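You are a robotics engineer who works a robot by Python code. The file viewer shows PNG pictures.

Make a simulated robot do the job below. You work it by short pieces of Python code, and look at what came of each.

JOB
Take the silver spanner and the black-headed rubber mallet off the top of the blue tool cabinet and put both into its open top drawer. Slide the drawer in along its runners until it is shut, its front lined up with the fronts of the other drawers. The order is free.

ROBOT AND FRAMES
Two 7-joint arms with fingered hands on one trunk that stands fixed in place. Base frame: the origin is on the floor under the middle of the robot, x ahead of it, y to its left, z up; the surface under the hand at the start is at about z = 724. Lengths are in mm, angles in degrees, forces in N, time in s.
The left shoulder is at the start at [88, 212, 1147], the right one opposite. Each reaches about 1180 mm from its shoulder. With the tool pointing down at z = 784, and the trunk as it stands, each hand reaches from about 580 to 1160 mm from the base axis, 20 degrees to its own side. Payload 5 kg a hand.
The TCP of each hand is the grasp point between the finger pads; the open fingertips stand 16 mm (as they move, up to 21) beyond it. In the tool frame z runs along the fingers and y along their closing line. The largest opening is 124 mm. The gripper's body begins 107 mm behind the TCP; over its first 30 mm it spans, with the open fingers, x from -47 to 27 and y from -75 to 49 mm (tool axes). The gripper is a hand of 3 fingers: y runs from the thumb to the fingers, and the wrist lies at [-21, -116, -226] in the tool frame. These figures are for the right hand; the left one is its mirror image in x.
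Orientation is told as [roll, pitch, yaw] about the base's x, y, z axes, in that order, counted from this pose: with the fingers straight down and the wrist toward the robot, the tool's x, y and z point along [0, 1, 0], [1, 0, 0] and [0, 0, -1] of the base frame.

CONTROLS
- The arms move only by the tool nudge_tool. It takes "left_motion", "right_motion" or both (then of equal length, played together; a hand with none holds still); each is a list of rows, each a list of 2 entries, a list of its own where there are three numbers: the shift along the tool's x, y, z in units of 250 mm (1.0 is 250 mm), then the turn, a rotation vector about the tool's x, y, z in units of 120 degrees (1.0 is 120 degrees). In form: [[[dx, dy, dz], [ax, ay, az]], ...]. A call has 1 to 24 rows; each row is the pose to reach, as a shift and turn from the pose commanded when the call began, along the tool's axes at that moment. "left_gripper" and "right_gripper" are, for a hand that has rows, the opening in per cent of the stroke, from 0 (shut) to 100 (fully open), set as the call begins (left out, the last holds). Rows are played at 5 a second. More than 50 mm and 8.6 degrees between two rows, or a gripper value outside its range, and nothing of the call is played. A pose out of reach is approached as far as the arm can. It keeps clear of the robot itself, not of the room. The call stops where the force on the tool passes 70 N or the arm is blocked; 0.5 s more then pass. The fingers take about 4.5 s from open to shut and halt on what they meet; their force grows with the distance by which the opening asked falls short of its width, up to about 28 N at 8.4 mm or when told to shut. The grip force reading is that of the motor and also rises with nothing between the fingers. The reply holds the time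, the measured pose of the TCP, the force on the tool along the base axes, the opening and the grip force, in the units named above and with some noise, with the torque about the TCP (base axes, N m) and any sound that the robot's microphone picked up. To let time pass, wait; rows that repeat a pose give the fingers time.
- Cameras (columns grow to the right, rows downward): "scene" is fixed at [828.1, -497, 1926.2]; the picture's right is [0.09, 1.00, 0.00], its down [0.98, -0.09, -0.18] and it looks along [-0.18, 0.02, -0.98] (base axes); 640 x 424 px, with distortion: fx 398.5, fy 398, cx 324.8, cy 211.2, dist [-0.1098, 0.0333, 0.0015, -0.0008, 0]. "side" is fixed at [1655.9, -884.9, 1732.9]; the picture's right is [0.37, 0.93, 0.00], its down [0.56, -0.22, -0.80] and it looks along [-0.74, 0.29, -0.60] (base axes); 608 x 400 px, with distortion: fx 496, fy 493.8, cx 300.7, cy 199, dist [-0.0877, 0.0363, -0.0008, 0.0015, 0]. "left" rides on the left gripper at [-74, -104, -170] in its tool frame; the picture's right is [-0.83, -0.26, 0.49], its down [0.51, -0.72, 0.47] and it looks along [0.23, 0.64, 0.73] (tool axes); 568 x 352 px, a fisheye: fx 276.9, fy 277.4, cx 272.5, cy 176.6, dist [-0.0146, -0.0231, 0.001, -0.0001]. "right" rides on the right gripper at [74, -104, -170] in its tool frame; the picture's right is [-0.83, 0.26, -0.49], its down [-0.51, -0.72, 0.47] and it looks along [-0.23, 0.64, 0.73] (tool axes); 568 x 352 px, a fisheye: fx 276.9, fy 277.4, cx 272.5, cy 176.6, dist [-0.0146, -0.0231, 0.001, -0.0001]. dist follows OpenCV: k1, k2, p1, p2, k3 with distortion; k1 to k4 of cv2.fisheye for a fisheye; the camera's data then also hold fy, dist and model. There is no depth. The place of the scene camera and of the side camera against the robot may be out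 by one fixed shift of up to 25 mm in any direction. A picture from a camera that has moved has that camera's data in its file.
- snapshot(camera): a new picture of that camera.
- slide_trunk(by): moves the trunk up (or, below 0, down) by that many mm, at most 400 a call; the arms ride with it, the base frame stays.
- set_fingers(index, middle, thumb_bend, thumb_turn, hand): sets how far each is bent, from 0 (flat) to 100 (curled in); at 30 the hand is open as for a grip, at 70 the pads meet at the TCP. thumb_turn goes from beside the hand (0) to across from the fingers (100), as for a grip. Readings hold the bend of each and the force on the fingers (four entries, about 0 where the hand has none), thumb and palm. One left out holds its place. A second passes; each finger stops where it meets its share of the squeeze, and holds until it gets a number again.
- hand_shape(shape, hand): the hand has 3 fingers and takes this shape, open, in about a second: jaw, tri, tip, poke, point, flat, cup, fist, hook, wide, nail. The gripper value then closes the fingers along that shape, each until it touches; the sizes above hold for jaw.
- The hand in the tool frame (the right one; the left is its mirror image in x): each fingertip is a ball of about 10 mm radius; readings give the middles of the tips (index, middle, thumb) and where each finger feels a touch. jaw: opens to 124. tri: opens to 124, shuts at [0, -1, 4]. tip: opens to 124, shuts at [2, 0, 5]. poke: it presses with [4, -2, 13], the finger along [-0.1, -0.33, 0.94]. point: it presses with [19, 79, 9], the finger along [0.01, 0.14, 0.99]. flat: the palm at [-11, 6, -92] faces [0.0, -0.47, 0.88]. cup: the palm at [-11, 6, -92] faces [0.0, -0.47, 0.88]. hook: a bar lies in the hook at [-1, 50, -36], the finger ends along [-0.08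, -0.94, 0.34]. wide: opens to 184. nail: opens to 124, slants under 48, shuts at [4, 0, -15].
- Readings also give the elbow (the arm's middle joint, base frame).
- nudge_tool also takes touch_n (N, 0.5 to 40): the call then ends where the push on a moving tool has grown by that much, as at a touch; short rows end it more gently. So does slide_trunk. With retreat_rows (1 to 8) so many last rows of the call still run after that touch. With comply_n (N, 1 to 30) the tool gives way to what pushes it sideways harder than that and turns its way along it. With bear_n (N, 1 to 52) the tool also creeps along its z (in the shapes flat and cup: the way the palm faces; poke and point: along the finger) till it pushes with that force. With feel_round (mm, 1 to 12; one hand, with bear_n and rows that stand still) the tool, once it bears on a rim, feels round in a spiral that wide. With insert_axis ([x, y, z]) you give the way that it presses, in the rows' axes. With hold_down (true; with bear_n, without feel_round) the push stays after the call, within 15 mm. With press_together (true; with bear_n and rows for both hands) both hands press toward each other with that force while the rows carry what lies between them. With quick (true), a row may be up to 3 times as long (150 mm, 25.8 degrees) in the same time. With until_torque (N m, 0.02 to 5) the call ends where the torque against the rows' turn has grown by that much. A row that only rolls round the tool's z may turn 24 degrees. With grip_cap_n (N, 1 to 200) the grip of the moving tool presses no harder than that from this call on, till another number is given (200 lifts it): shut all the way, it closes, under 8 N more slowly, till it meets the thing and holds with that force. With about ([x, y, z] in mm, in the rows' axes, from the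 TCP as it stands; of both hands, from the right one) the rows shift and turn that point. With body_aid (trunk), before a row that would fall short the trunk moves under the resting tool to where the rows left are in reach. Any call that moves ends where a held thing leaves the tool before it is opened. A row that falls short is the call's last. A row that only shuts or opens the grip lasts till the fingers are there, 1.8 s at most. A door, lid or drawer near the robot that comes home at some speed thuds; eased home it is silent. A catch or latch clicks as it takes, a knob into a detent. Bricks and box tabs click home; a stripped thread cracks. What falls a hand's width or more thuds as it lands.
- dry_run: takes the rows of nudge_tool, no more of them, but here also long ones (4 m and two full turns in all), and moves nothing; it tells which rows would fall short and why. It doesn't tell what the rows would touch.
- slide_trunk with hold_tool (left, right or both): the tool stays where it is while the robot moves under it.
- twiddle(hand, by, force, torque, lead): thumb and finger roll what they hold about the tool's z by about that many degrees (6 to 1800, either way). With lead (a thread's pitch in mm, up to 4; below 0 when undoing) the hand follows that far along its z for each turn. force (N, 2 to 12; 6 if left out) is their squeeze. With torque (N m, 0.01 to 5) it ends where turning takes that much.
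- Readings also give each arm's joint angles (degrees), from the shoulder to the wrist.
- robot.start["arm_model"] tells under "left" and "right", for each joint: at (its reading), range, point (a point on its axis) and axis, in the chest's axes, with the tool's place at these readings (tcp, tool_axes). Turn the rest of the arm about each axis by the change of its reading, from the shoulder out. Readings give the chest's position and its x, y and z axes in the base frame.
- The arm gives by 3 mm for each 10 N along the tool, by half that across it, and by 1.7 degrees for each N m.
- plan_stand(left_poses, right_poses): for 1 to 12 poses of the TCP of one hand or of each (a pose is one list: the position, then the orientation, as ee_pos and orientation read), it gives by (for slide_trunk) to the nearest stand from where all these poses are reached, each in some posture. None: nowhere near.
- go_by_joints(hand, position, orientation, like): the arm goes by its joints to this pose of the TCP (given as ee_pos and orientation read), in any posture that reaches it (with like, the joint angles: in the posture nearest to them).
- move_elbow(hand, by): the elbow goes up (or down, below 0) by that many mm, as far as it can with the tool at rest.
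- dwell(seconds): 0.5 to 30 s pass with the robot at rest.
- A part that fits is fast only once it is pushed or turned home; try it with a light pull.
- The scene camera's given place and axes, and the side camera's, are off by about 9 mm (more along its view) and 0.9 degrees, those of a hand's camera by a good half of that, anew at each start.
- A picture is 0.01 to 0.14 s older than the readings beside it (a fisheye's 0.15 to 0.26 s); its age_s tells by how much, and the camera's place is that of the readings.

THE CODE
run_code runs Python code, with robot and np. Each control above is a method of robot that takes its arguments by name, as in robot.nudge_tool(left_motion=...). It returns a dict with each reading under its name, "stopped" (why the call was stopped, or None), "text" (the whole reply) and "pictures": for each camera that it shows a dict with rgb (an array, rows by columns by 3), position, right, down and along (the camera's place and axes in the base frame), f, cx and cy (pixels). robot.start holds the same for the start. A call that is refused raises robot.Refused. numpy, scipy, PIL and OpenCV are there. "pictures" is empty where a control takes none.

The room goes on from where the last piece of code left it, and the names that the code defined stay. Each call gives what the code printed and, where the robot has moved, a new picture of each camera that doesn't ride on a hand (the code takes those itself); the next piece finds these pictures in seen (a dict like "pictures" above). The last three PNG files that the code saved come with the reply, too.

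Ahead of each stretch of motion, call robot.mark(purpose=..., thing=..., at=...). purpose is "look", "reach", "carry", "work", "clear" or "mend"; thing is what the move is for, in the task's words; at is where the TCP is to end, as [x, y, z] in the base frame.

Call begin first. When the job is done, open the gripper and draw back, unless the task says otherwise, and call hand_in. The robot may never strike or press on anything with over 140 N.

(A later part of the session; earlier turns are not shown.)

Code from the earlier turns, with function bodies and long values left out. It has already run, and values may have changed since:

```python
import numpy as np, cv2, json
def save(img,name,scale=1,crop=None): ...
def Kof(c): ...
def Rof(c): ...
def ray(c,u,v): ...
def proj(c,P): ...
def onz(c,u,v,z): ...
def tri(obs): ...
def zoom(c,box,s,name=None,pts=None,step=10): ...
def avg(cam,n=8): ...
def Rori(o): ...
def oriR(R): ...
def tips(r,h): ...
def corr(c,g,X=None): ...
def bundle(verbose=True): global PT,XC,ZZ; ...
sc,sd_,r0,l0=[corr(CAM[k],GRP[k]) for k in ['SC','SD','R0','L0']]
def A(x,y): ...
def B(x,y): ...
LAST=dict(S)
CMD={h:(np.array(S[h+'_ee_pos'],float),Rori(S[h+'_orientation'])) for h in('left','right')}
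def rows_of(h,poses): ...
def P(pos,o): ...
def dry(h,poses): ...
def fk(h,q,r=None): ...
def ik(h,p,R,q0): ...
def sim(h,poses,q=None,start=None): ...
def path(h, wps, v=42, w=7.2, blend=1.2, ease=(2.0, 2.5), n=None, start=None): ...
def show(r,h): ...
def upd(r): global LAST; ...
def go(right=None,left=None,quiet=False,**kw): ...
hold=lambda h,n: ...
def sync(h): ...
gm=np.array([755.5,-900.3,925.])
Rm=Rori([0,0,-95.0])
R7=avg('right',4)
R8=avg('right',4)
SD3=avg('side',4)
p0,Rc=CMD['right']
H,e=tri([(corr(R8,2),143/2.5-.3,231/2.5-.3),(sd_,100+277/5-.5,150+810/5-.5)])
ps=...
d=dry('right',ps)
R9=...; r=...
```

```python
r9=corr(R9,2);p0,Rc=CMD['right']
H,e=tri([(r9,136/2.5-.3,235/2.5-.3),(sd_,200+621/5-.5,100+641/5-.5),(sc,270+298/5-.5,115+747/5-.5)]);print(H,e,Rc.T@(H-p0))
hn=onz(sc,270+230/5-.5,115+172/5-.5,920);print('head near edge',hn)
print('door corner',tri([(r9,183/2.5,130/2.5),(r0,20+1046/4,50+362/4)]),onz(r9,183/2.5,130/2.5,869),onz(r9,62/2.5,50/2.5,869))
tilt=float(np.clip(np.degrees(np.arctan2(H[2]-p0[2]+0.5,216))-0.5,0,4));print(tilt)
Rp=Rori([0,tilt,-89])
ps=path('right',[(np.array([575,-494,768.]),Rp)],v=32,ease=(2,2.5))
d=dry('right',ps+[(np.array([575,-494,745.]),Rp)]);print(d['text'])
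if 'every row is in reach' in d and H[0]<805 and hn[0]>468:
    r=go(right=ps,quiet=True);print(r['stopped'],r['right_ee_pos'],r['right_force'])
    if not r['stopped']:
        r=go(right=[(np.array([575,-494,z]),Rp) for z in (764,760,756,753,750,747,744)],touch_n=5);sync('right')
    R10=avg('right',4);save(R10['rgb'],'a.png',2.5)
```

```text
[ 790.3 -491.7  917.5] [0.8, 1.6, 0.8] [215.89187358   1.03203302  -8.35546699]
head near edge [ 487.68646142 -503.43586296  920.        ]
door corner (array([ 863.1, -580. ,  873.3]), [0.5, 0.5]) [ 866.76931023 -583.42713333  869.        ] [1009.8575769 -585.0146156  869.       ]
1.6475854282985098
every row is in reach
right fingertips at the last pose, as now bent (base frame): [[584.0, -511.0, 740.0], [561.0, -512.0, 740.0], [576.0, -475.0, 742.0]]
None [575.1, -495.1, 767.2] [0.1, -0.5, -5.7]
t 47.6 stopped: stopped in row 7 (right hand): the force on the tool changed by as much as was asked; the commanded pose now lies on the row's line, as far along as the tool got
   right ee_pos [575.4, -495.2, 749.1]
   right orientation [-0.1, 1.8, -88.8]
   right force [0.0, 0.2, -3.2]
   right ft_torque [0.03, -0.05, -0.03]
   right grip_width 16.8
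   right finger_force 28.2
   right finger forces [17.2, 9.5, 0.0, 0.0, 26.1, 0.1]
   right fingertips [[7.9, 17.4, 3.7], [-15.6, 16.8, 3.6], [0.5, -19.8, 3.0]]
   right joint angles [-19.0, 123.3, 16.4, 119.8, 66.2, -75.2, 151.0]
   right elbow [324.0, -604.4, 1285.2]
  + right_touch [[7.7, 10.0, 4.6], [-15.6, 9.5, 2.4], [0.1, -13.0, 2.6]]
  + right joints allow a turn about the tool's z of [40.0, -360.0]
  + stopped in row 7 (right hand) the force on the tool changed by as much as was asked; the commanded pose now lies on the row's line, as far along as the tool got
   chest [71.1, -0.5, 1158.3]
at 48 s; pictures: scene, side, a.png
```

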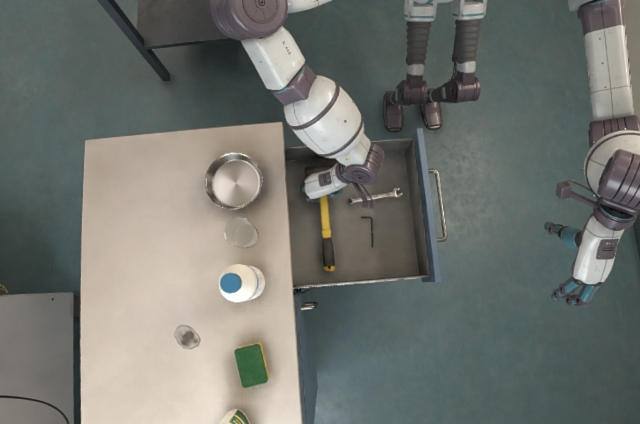

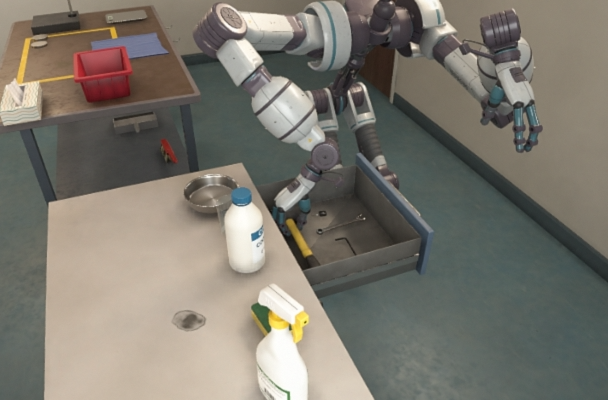

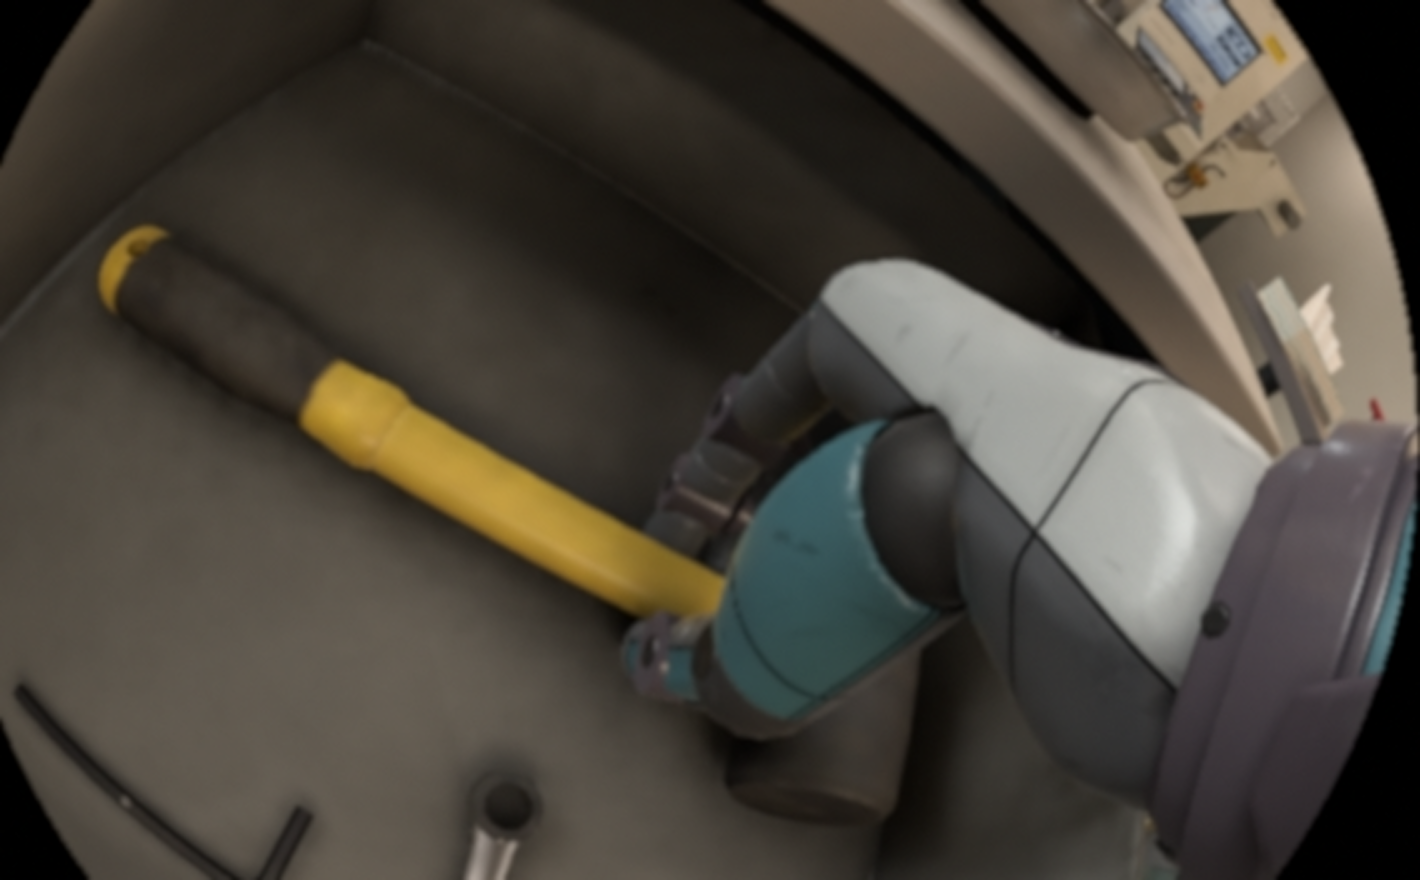

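```python
robot.mark(purpose='clear',thing='black-headed rubber mallet',at=[575.,-495.,749.])
r=go(right=hold('right',1),right_gripper=42);sync('right');sync('left')
R11=avg('right',4);save(R11['rgb'],'a.png',2.5)
print('wall',onz(sd_,396,112,0),onz(sd_,607,280,0))
OL=[0,-63,-90];RL=Rori(OL)
tipL=np.mean(np.array(LAST['left_fingertips'])[:2],0)
def Ltcp(ytip,x=644,z=849): return np.array([x,ytip,z])-RL@tipL
print(Ltcp(-165),Ltcp(-572))
pl=path('left',[P([700,-50,880],[0,-48,-70]),(Ltcp(-120)+[0,0,12],RL),(Ltcp(-170),RL)],v=42,w=7.6,blend=1.0)
p0,Rc=CMD['right']
pr=path('right',[(p0+[0,0,150],Rori([0,0,-88])),P([470,-480,1030],[0,0,-65])],n=len(pl))
print(len(pl))
for p,R in pl: print(p.round(),oriR(R).round(),(p+np.array(LAST['left_fingertips'])@R.T).round().tolist())
print(robot.dry_run(left_motion=rows_of('left',pl),right_motion=rows_of('right',pr))['text'])
print(dry('left',pl+[(Ltcp(y),RL) for y in(-300,-450,-580)])['text'])
_=sim('left',pl[3::4]+[(Ltcp(y),RL) for y in(-170,-300,-450,-580)])
```

```text
t 49.3 stopped: None
   right ee_pos [575.4, -495.2, 749.1]
   right orientation [-0.2, 1.7, -88.9]
   right force [-0.7, 0.2, 0.9]
   right ft_torque [0.02, 0.05, -0.03]
   right grip_width 52.1
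   right finger_force 0.0
   right finger forces [0.0, 0.0, 0.0, 0.0, 0.1, 0.0]
   right fingertips [[8.1, 34.7, 5.4], [-15.7, 34.4, 4.5], [0.0, -37.2, 3.3]]
   right joint angles [-19.1, 123.4, 16.5, 119.8, 66.2, -75.2, 150.9]
   right elbow [323.2, -603.6, 1288.5]
  + left_mean force [-0.24, -0.03, 0.1]
  + right_mean force [-0.1, 0.13, -0.57]
  + right joints allow a turn about the tool's z of [40.0, -360.0]
   chest [71.0, -0.4, 1158.3]
wall [-1254.94433601  1040.29685014     0.        ] [ 674.66581295 1096.11687235    0.        ]
[ 640.6        -128.93704391  787.91429629] [ 640.6        -535.93704391  787.91429629]
18
[ 829.  -26. 1113.] [-1. -1. -1.] [[900.0, -37.0, 1110.0], [900.0, -12.0, 1110.0], [758.0, -24.0, 1110.0]]
[ 820.  -28. 1097.] [-2. -4. -6.] [[890.0, -44.0, 1098.0], [892.0, -20.0, 1097.0], [749.0, -21.0, 1090.0]]
[ 808.  -30. 1076.] [ -4.  -8. -11.] [[876.0, -53.0, 1082.0], [881.0, -29.0, 1080.0], [739.0, -16.0, 1064.0]]
[ 797.  -32. 1055.] [ -6. -12. -17.] [[861.0, -62.0, 1066.0], [868.0, -38.0, 1063.0], [730.0, -12.0, 1037.0]]
[ 785.  -34. 1033.] [ -7. -17. -23.] [[845.0, -70.0, 1050.0], [855.0, -47.0, 1047.0], [722.0, -8.0, 1011.0]]
[ 773.  -37. 1012.] [ -8. -21. -28.] [[828.0, -77.0, 1034.0], [840.0, -56.0, 1031.0], [715.0, -6.0, 984.0]]
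[761. -39. 990.] [ -8. -26. -34.] [[810.0, -83.0, 1018.0], [824.0, -64.0, 1015.0], [708.0, -3.0, 957.0]]
[749. -41. 969.] [ -8. -30. -40.] [[791.0, -89.0, 1002.0], [808.0, -71.0, 999.0], [703.0, -2.0, 931.0]]
[737. -43. 947.] [ -8. -35. -46.] [[772.0, -93.0, 985.0], [791.0, -78.0, 982.0], [697.0, -2.0, 905.0]]
[725. -45. 926.] [ -6. -39. -53.] [[752.0, -97.0, 968.0], [773.0, -83.0, 966.0], [693.0, -2.0, 879.0]]
[713. -48. 904.] [ -4. -44. -60.] [[732.0, -99.0, 950.0], [754.0, -88.0, 949.0], [688.0, -4.0, 853.0]]
[700. -52. 882.] [ -2. -48. -68.] [[711.0, -103.0, 932.0], [734.0, -94.0, 931.0], [682.0, -9.0, 828.0]]
[684. -60. 859.] [ -1. -52. -74.] [[688.0, -107.0, 912.0], [712.0, -101.0, 912.0], [672.0, -19.0, 801.0]]
[667. -70. 836.] [ -1. -56. -80.] [[666.0, -114.0, 892.0], [690.0, -110.0, 892.0], [661.0, -33.0, 775.0]]
[653. -85. 814.] [ -1. -60. -85.] [[647.0, -125.0, 874.0], [672.0, -123.0, 873.0], [650.0, -52.0, 751.0]]
[ 644. -109.  798.] [ -0. -62. -88.] [[636.0, -146.0, 859.0], [661.0, -145.0, 859.0], [644.0, -77.0, 734.0]]
[ 641. -127.  790.] [ -0. -63. -90.] [[633.0, -164.0, 852.0], [657.0, -164.0, 851.0], [641.0, -97.0, 726.0]]
[ 641. -134.  788.] [ -0. -63. -90.] [[632.0, -170.0, 849.0], [656.0, -170.0, 849.0], [641.0, -103.0, 723.0]]
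every row is in reach
left fingertips at the last pose, as now bent (base frame): [[631.0, -169.0, 848.0], [656.0, -170.0, 848.0], [640.0, -102.0, 722.0]]
right fingertips at the last pose, as now bent (base frame): [[491.0, -507.0, 1024.0], [470.0, -517.0, 1025.0], [454.0, -445.0, 1026.0]]
every row is in reach
left fingertips at the last pose, as now bent (base frame): [[631.0, -579.0, 848.0], [656.0, -580.0, 848.0], [640.0, -512.0, 721.0]]
[ 797.  -32. 1055.] [ -6. -12. -17.] q [ 89.  13. -31. 108.  31. -98.  31.] e 0.0 elb [496. 301. 913.] fa [ 571.  224. 1012.] wr [ 657.   58. 1247.]
[749. -41. 969.] [ -8. -30. -40.] q [ 70.  21. -26. 117.  46. -68.   9.] e 0.0 elb [385. 364. 804.] fa [482. 294. 887.] wr [ 622.  136. 1100.]
[700. -52. 882.] [ -2. -48. -68.] q [ 56.  22. -22. 111.  84. -51. -40.] e 0.0 elb [290. 376. 745.] fa [416. 320. 792.] wr [634. 185. 948.]
[ 644. -109.  798.] [ -0. -62. -88.] q [ 49.  11. -19.  96. 109. -66. -75.] e 0.0 elb [253. 290. 704.] fa [392. 248. 713.] wr [660. 145. 802.]
[ 641. -134.  788.] [ -0. -63. -90.] q [ 50.   9. -21.  93. 109. -67. -77.] e 0.0 elb [255. 272. 702.] fa [393. 227. 706.] wr [662. 120. 787.]
[ 641. -264.  788.] [ -0. -63. -90.] q [ 52.  -0. -27.  88. 102. -60. -78.] e 0.0 elb [276. 193. 707.] fa [407. 128. 709.] wr [662. -10. 787.]
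[ 641. -414.  788.] [ -0. -63. -90.] q [ 57. -12. -33.  75.  97. -54. -83.] e 0.0 elb [301.  92. 735.] fa [421.   9. 728.] wr [ 662. -160.  787.]
[ 641. -544.  788.] [ -0. -63. -90.] q [ 64. -23. -36.  57. 101. -48. -93.] e 0.0 elb [332.   5. 790.] fa [439. -90. 765.] wr [ 662. -290.  787.]
at 49 s; pictures: scene, side, a.png
```

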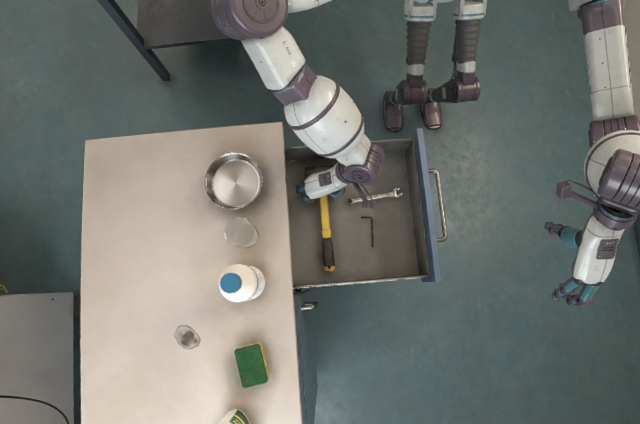

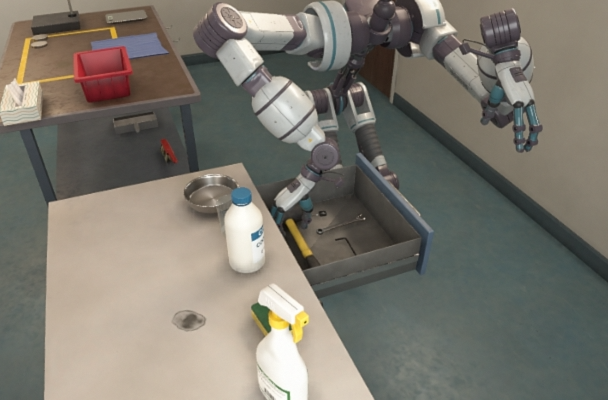

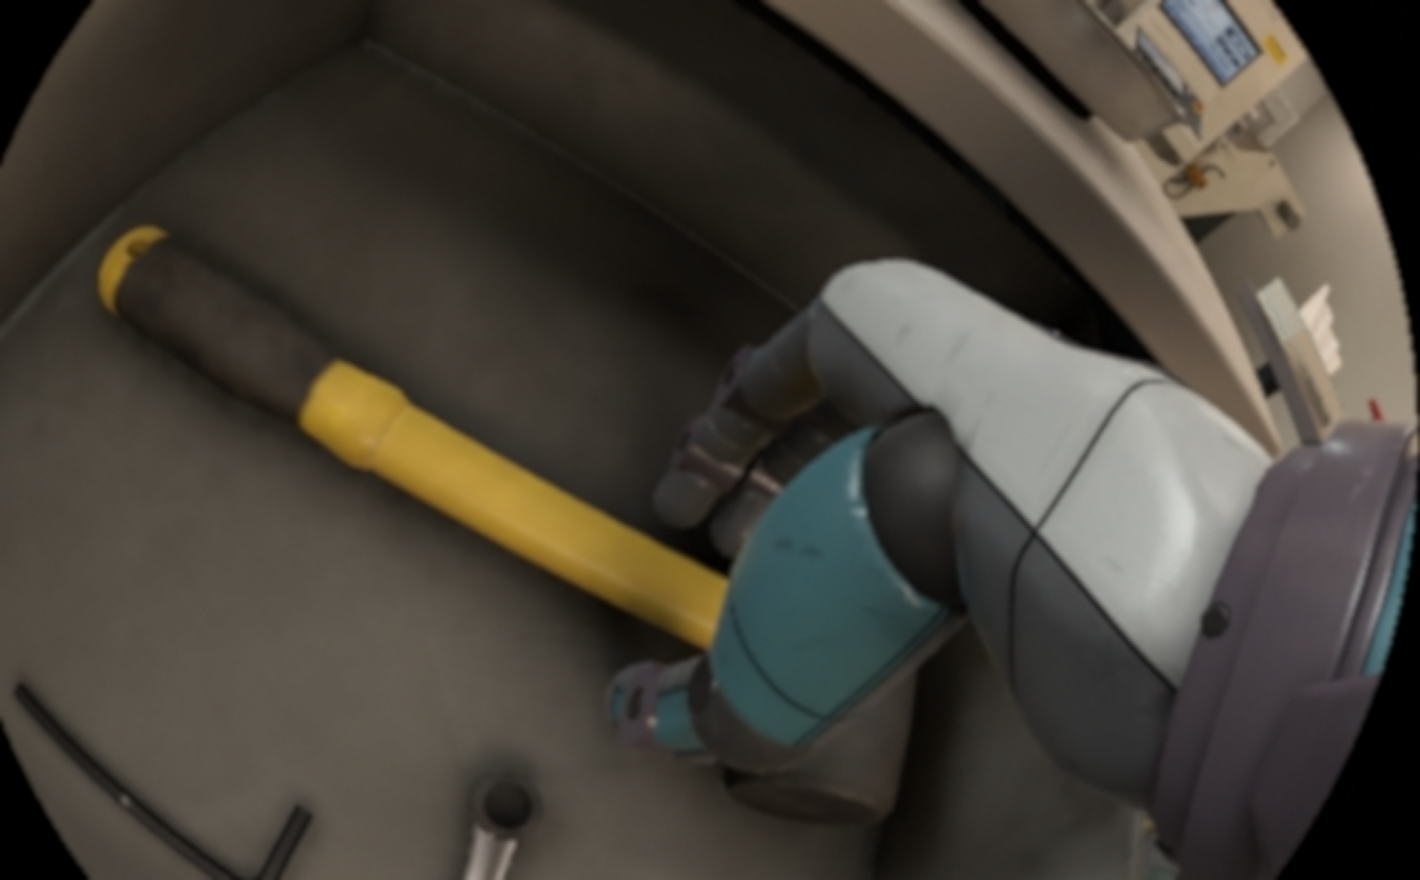

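```python
robot.mark(purpose='reach',thing='top drawer',at=[float(x) for x in Ltcp(-192).round()])
pl=path('left',[P([700,-50,880],[0,-48,-70]),(Ltcp(-120)+[0,0,12],RL),(Ltcp(-178),RL)],v=42,w=7.6,blend=1.0)
pr=path('right',[(p0+[0,3,150],Rori([0,0,-88])),P([470,-480,1030],[0,0,-65])],n=len(pl))
r=go(right=pr,left=pl);sync('left');sync('right')
L1=avg('left',4);save(L1['rgb'],'a.png',2.5);SC5=avg('scene',4);SD5=avg('side',4)
zoom(SC5,(270,115,520,325),5,'b.png');zoom(SD5,(250,100,530,310),5,'c.png')
```

```text
t 53.4 stopped: None
   right ee_pos [468.4, -478.4, 1028.6]
   right orientation [0.5, -0.2, -65.3]
   right force [0.0, -0.7, -0.2]
   right ft_torque [0.04, 0.0, -0.02]
   right grip_width 52.2
   right finger_force 0.1
   right finger forces [0.0, 0.0, 0.0, 0.1, 0.1, 0.0]
   right fingertips [[8.1, 34.7, 5.4], [-15.7, 34.4, 4.5], [0.0, -37.2, 3.3]]
   right joint angles [52.1, 115.2, -12.6, 141.8, 75.9, -89.1, 112.3]
   right elbow [58.8, -647.9, 1344.4]
  + left joints allow a turn about the tool's z of [120.0, -40.0]
  + right joints allow a turn about the tool's z of [90.0, -200.0]
   chest [71.1, -0.5, 1158.3]
t 53.4 stopped: None
   left ee_pos [639.7, -141.3, 787.4]
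   left orientation [0.0, -63.0, -89.9]
   left force [0.0, 0.4, -0.1]
   left ft_torque [-0.01, 0.02, 0.03]
   left grip_width 123.8
   left finger_force 0.1
   left finger forces [0.0, 0.1, 0.1, 0.0, 0.0, 0.1]
   left fingertips [[-8.9, 70.9, 4.3], [16.5, 72.0, 5.4], [0.1, -71.5, 2.2]]
   left joint angles [52.9, 15.0, -29.4, 93.2, 116.7, -58.7, -80.7]
   left elbow [273.7, 319.7, 718.0]
  + left joints allow a turn about the tool's z of [120.0, -40.0]
  + right joints allow a turn about the tool's z of [90.0, -200.0]
   chest [71.1, -0.5, 1158.3]
at 53 s; pictures: scene, side, a.png, b.png, c.png
```

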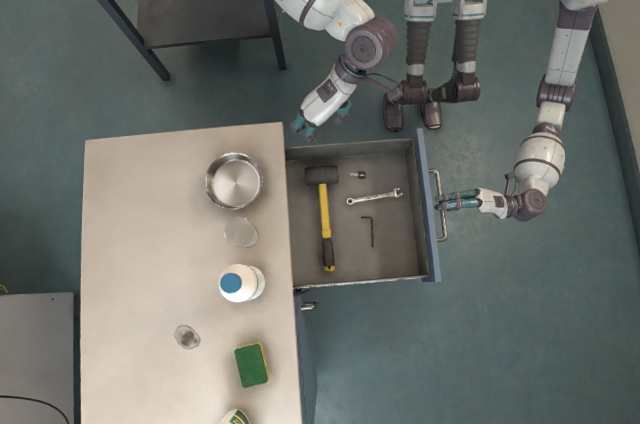

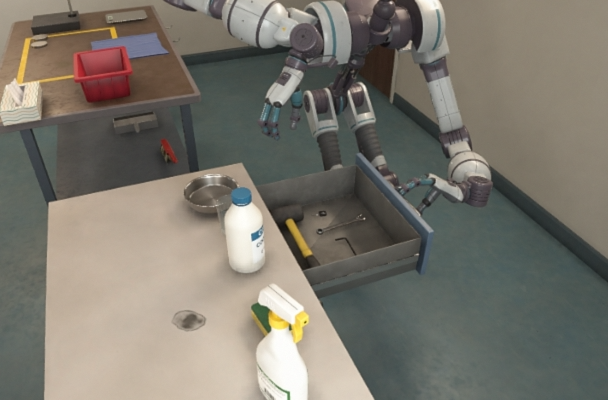

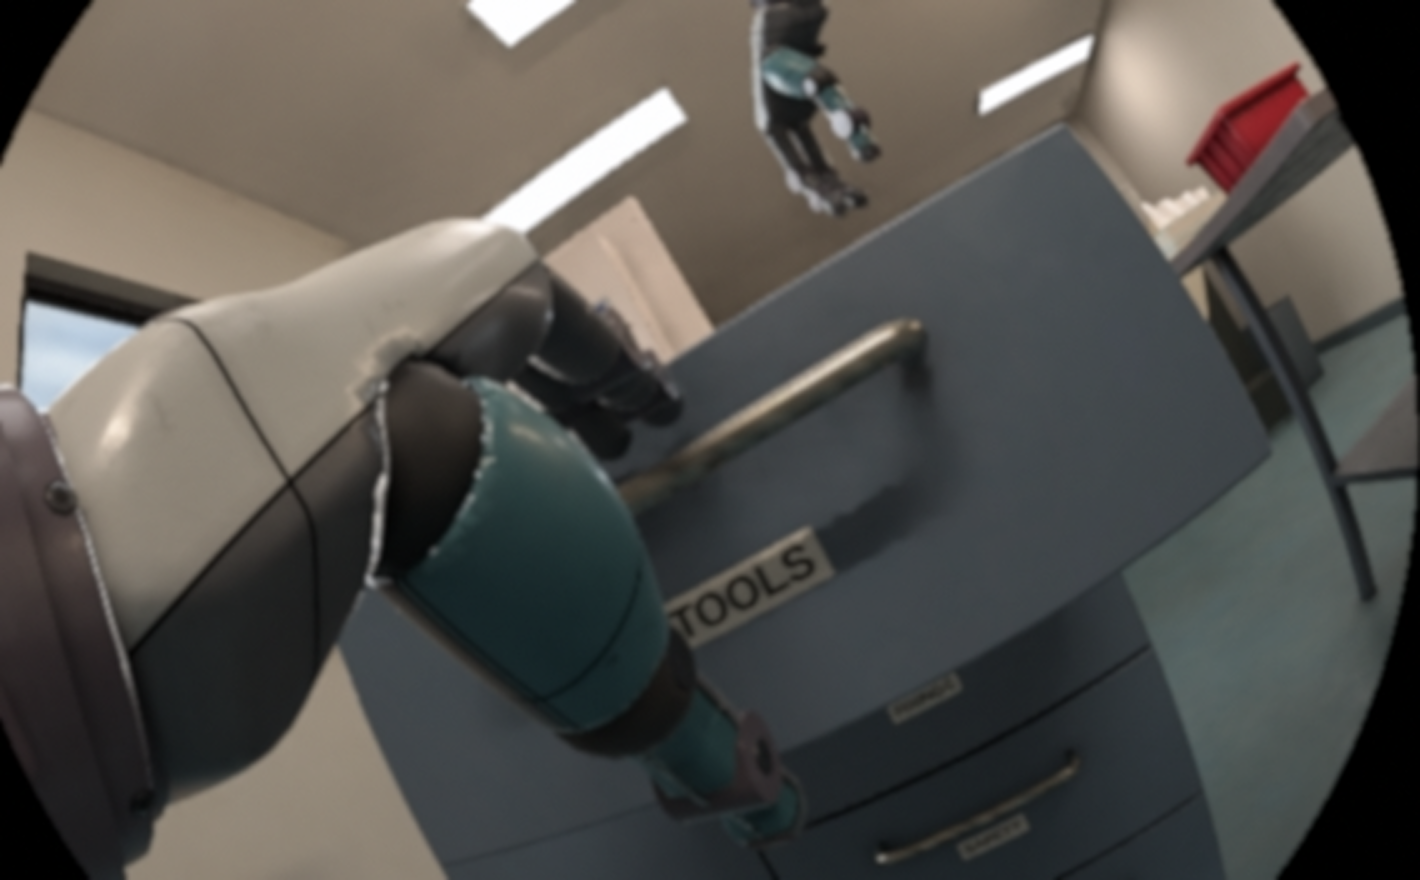

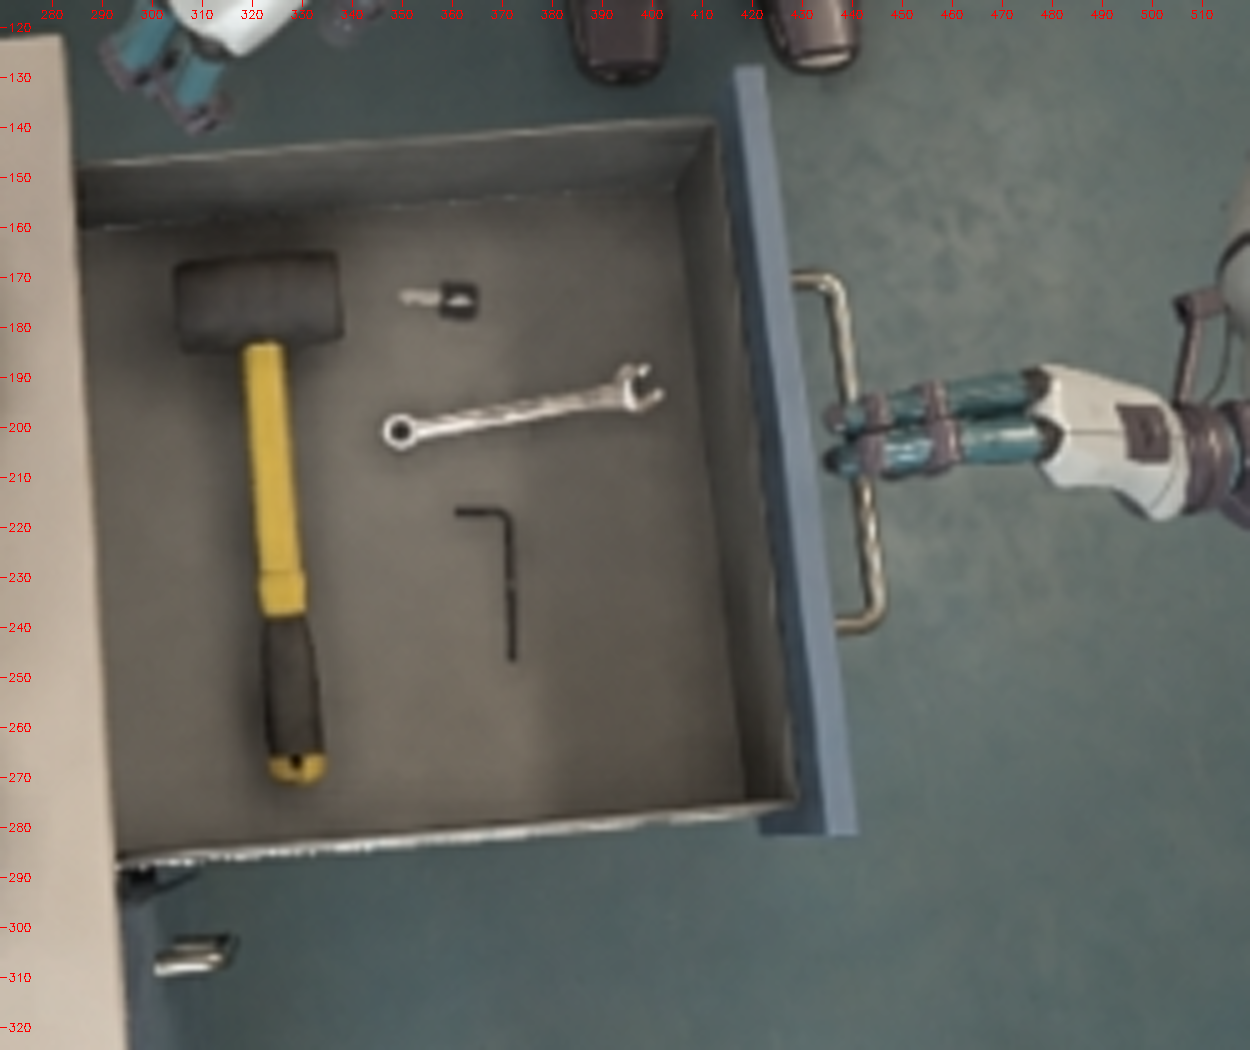

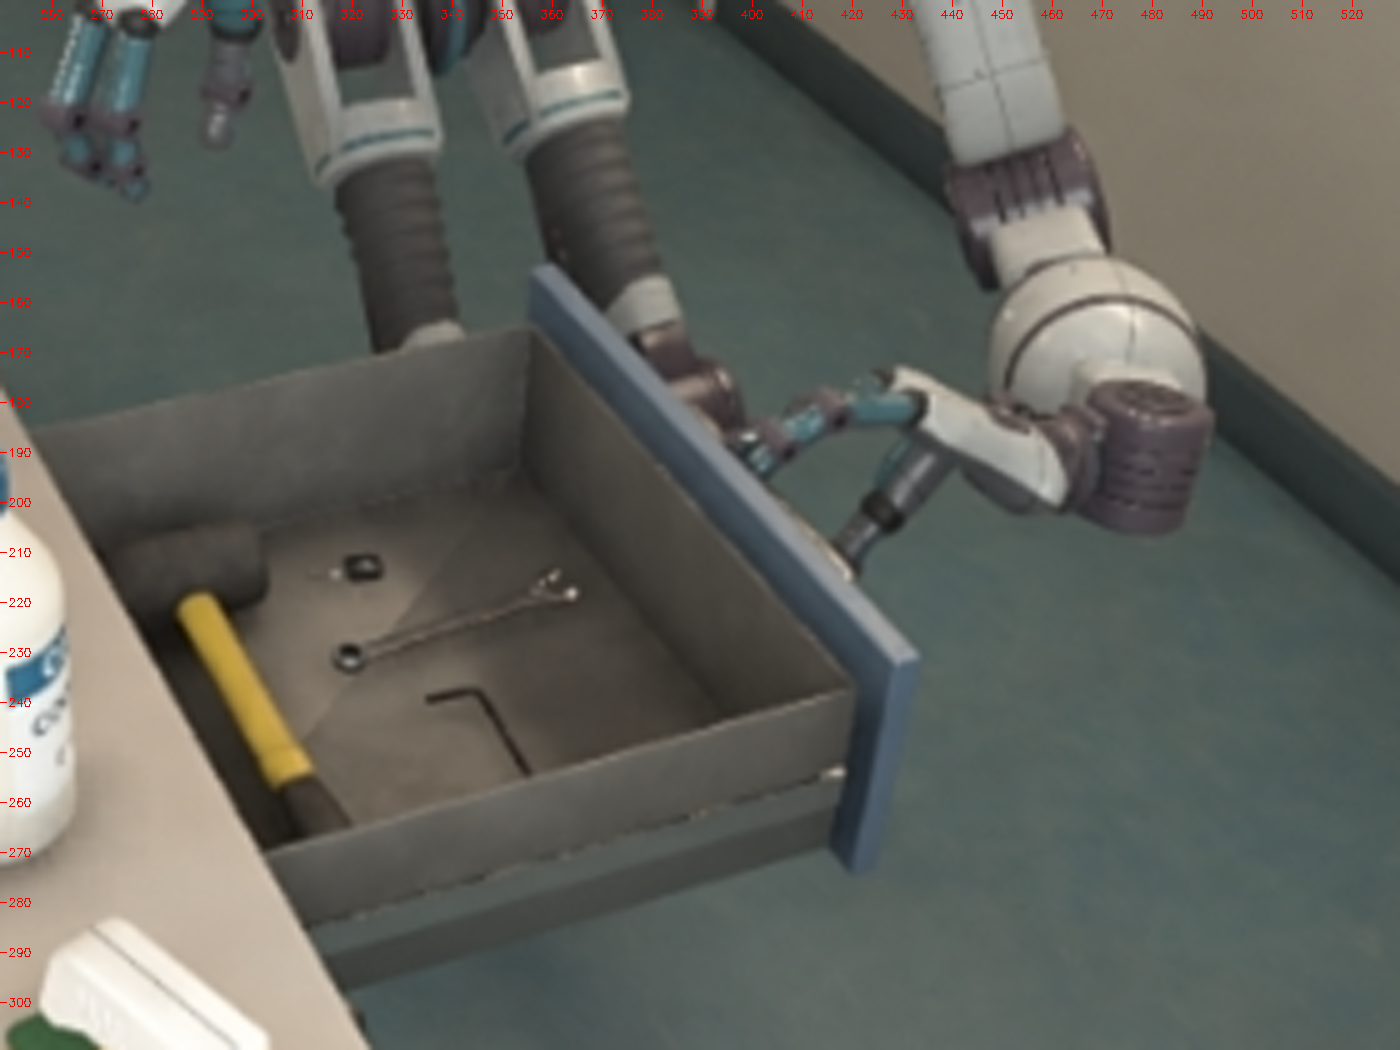

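```python
l1=corr(L1,3)
def onx(c,u,v,x):
    o,d=ray(c,u,v);return o+d*(x-o[0])/d[0]
print('front top corner',onx(l1,1063/2.5,124/2.5,429.5),'bottom',onx(l1,1271/2.5,452/2.5,429.5),'lower drawer',onx(l1,1150/2.5,648/2.5,429.5))
print(tips(LAST,'left'))
robot.mark(purpose='work',thing='top drawer',at=[float(x) for x in Ltcp(-572).round()])
ps=path('left',[(Ltcp(-548),RL)],v=20.5,ease=(6,5.5));print(len(ps),[round(p[1]) for p,_ in ps])
d=dry('left',ps+[(Ltcp(-590),RL)]) if len(ps)<24 else dry('left',ps[1:]+[(Ltcp(-590),RL)]);print(d['text'])
if 'every row is in reach' in d:
    r=go(left=ps);sync('left');print(tips(LAST,'left'))
    L2=avg('left',4);save(L2['rgb'],'a.png',2.5);SC6=avg('scene',4)
    zoom(SC6,(260,105,420,325),5,'b.png')
```

```text
front top corner [ 429.5        -209.06644329  869.31665214] bottom [ 429.5        -208.9468094   709.85383266] lower drawer [ 429.5        -602.19122225  525.84687604]
[[ 630.86287898 -177.33473305  848.62020342]
 [ 656.2654225  -178.76989618  849.10092104]
 [ 639.74676715 -110.79976554  722.69425442]]
24 [-143, -148, -157, -168, -184, -202, -222, -243, -263, -283, -304, -324, -345, -365, -385, -406, -426, -446, -466, -483, -495, -505, -510, -512]
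every row is in reach
left fingertips at the last pose, as now bent (base frame): [[631.0, -590.0, 849.0], [656.0, -591.0, 849.0], [640.0, -523.0, 722.0]]
t 58.6 stopped: None
   left ee_pos [639.6, -510.4, 787.5]
   left orientation [-0.1, -63.4, -89.9]
   left force [0.7, 5.0, 1.0]
   left ft_torque [-0.27, -0.02, 0.02]
   left grip_width 123.9
   left finger_force 0.1
   left finger forces [0.0, 4.6, 0.0, 0.1, 0.0, 0.0]
   left fingertips [[-8.9, 70.9, 4.3], [14.9, 73.5, 4.3], [0.1, -71.5, 2.2]]
   left joint angles [75.5, -8.4, -64.0, 62.2, 142.8, -32.6, -105.8]
   left elbow [415.8, 111.8, 811.3]
  + left_touch [None, [11.6, 76.8, 15.6], None]
  + left joints allow a turn about the tool's z of [120.0, -70.0]
   chest [72.3, 0.4, 1158.7]
[[ 630.75461591 -545.99257972  848.97712948]
 [ 654.5566401  -547.15235488  851.28333111]
 [ 639.64371726 -480.35239554  722.58282542]]
at 59 s; pictures: scene, side, a.png, b.png
```

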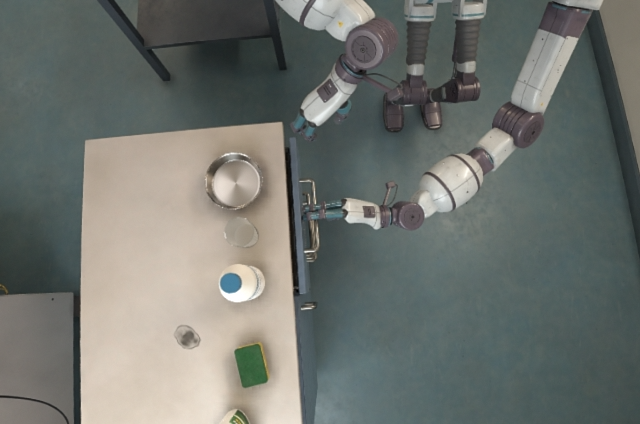

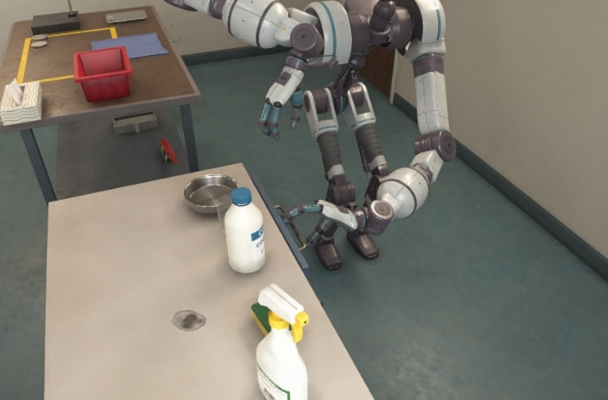

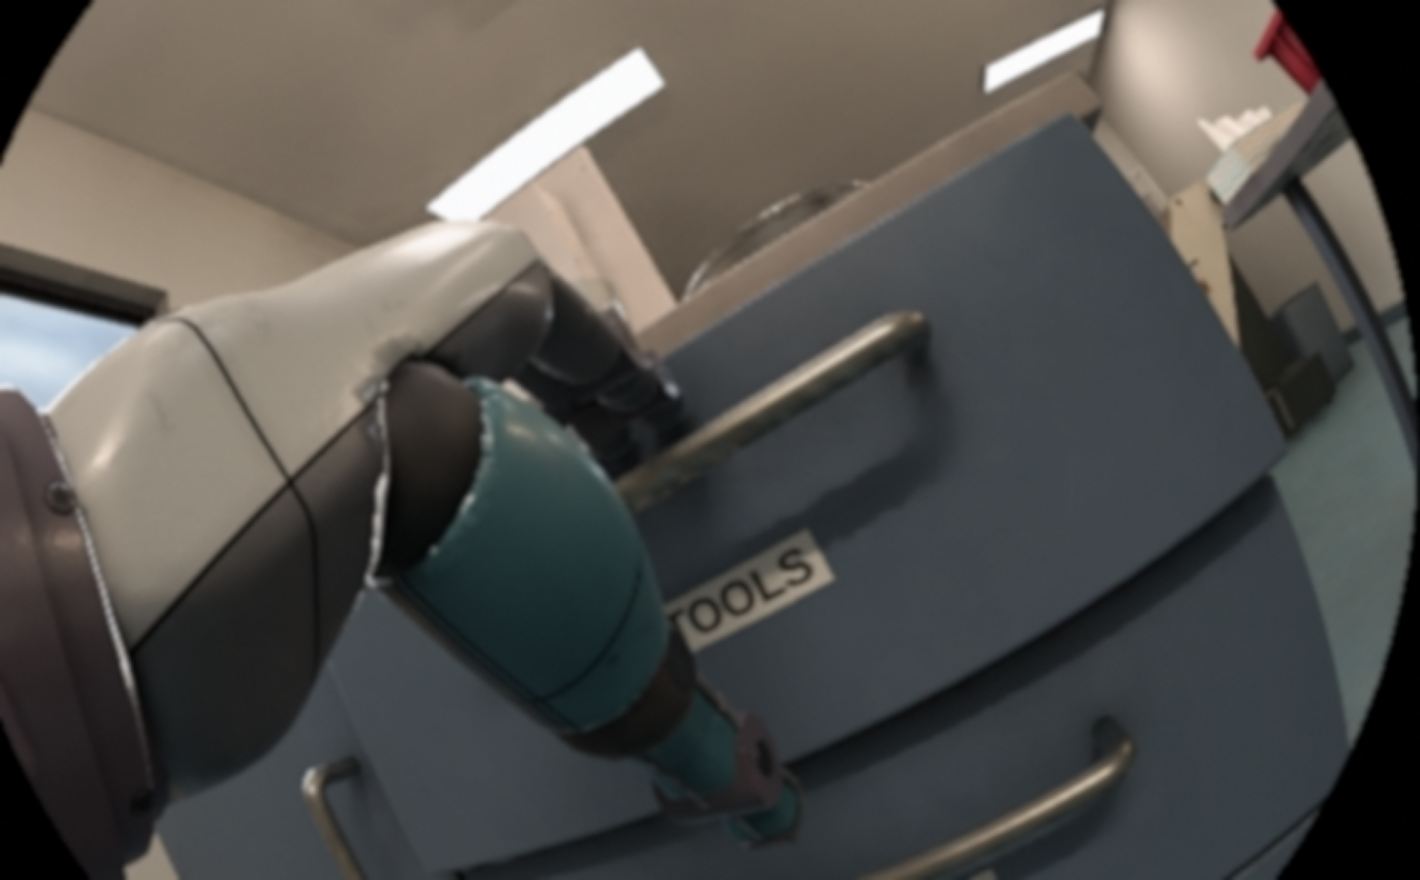

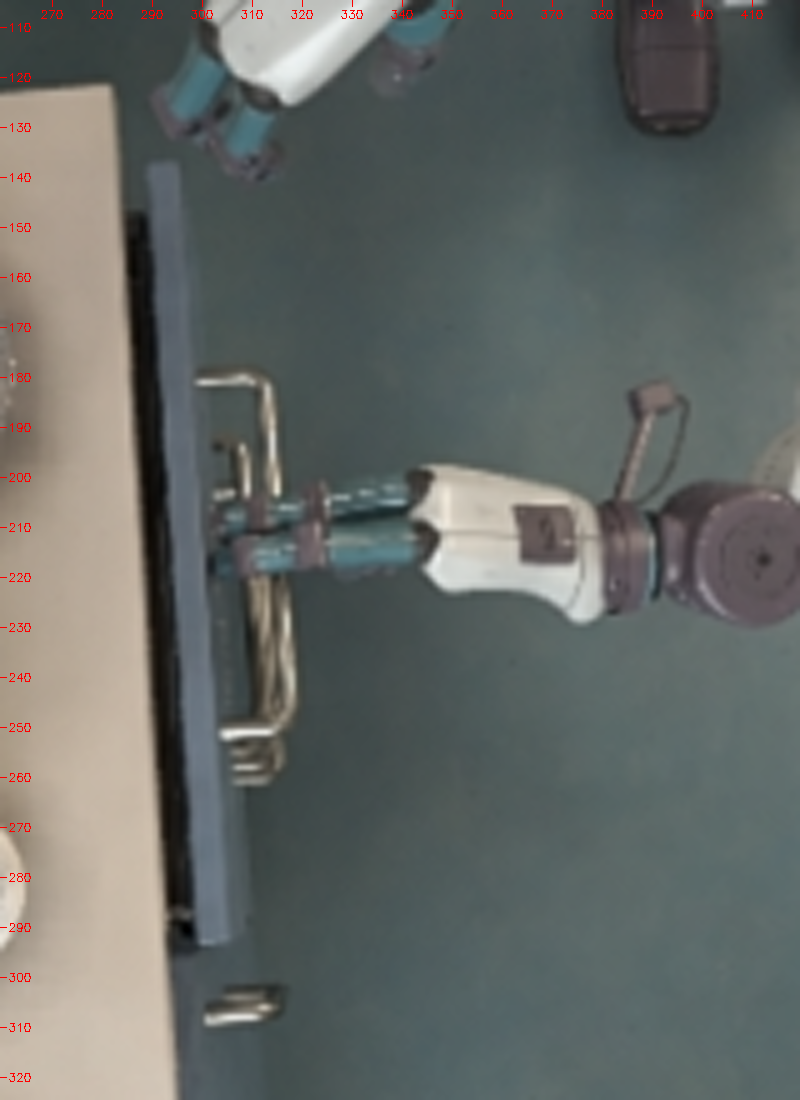

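```python
print('front now',onz(sc,260+179/5-.5,105+163/5-.5,869),onz(sc,260+230/5-.5,105+940/5-.5,869))
p0,Rc=CMD['left']
r=go(left=[(p0+[0,-d,0],Rc) for d in (4,9,14,18,22,25,28,31,34,37,40)],touch_n=12);sync('left');print(tips(LAST,'left'))
print([l for l in r['text'].split('\n') if 'sound' in l or 'hear' in l or 'click' in l])
L3=avg('left',4);save(L3['rgb'],'a.png',2.5);SC7=avg('scene',4)
zoom(SC7,(260,105,420,325),5,'b.png')
```

```text
front now [ 430.93043634 -556.98286879  869.        ] [ 856.71104662 -558.94313459  869.        ]
t 60.8 stopped: stopped in row 8 (left hand): the force on the tool changed by as much as was asked; the commanded pose now lies on the row's line, as far along as the tool got
   left ee_pos [640.3, -533.5, 787.6]
   left orientation [0.6, -63.9, -90.3]
   left force [-0.9, 6.1, -1.0]
   left ft_torque [-0.37, -0.05, 0.02]
   left grip_width 123.6
   left finger_force 0.0
   left finger forces [0.1, 6.5, 0.0, 0.0, 0.0, 0.0]
   left fingertips [[-8.9, 70.9, 4.3], [15.6, 71.4, 5.8], [0.1, -71.5, 2.2]]
   left joint angles [77.8, -10.6, -67.5, 58.2, 151.6, -32.1, -112.5]
   left elbow [426.5, 91.6, 829.6]
  + left_touch [None, [9.8, 74.1, 15.4], None]
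  + left joints allow a turn about the tool's z of [110.0, -70.0]
  + heard click
  + stopped in row 8 (left hand) the force on the tool changed by as much as was asked; the commanded pose now lies on the row's line, as far along as the tool got
   chest [72.2, 0.8, 1159.0]
[[ 631.26166361 -568.58984575  849.33751858]
 [ 655.76869382 -570.05472405  849.23953002]
 [ 640.57739241 -504.02000961  722.42367592]]
['heard: click']
at 61 s; pictures: scene, side, a.png, b.png
```

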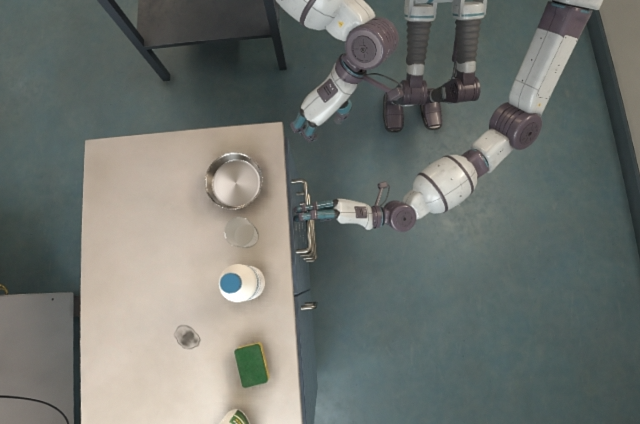

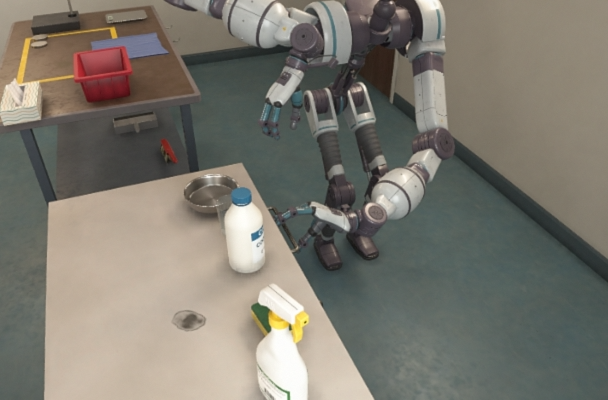

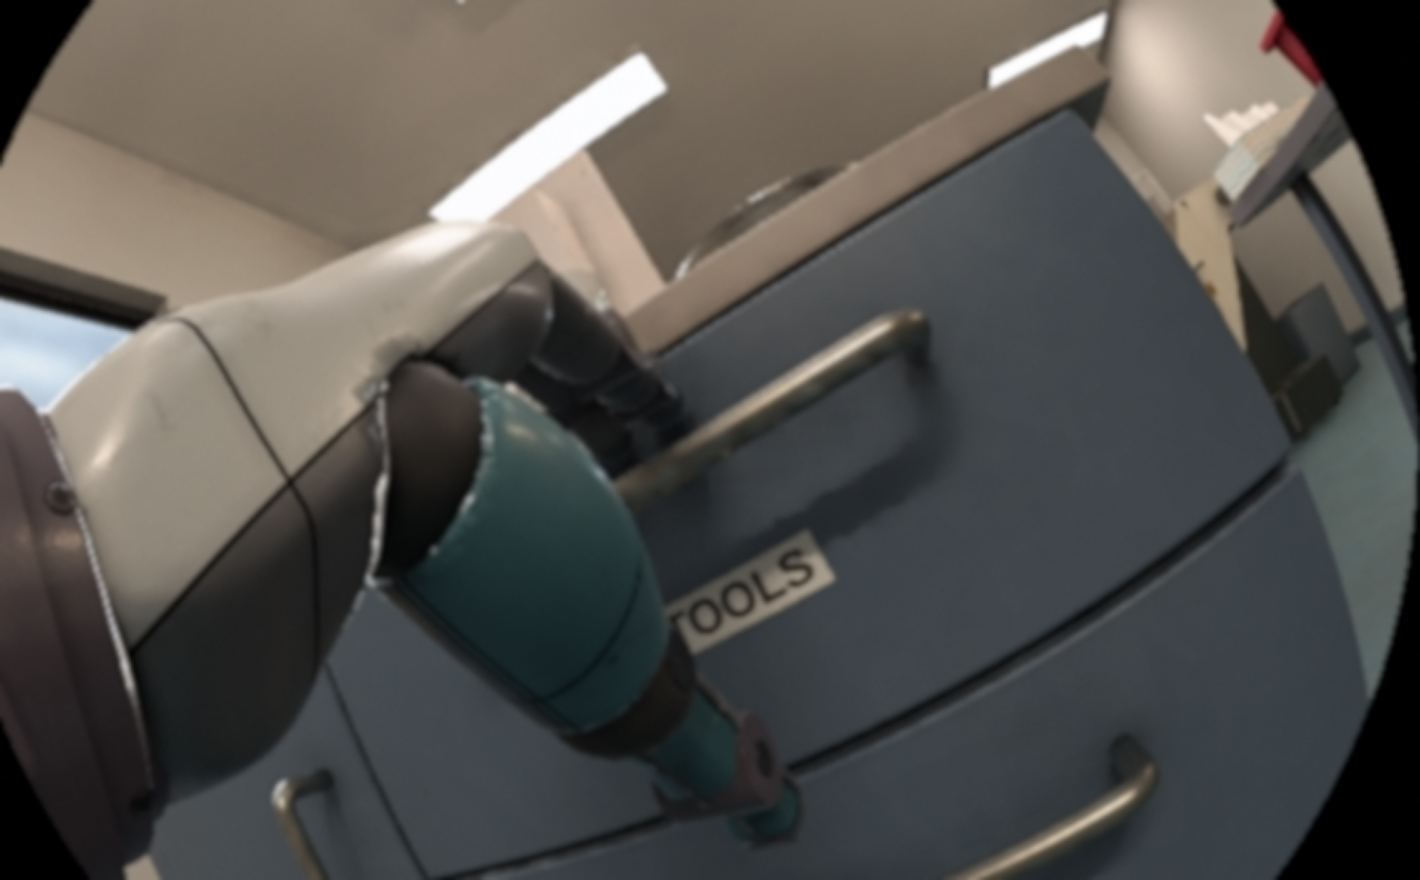

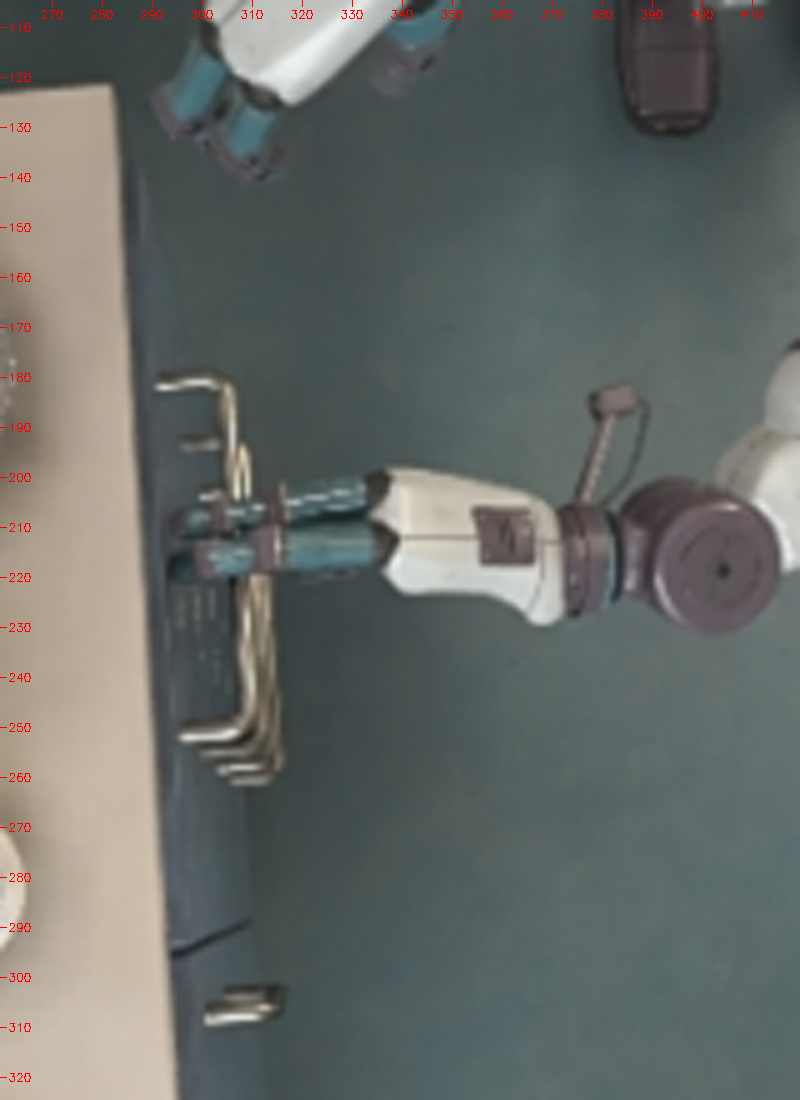

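```python
L3=avg('left',10);l3=corr(L3,3)
# rectify onto the plane x=429.5 (the fronts' near edges): y across, z down
ys=np.arange(-540,-630,-0.2);zs=np.arange(800,620,-0.2)
Y,Z=np.meshgrid(ys,zs);uv=proj(l3,np.c_[np.full(Y.size,429.5),Y.ravel(),Z.ravel()]).reshape(*Y.shape,2).astype(np.float32)
im=cv2.remap(np.clip(L3['rgb']*2.0,0,255).astype(np.uint8),uv[...,0],uv[...,1],cv2.INTER_CUBIC)
g=cv2.GaussianBlur(im.astype(float),(0,0),3)
for z in (760,745,730,720,695,685,670,650,630):
    i=int((800-z)/.2);dg=np.linalg.norm(np.diff(g[i],axis=0),axis=1);m=(ys[:-1]<-575)&(ys[:-1]>-602);print(z,ys[:-1][m][dg[m].argmax()].round(1))
save(im,'a.png')
zoom(np.clip(avg('scene',10)['rgb']*1.6,0,255),(280,235,330,320),12,'b.png')
```

```text
760 -575.2
745 -582.6
730 -582.4
720 -582.6
695 -584.4
685 -584.4
670 -584.2
650 -584.8
630 -583.8
at 61 s; pictures: a.png, b.png
```

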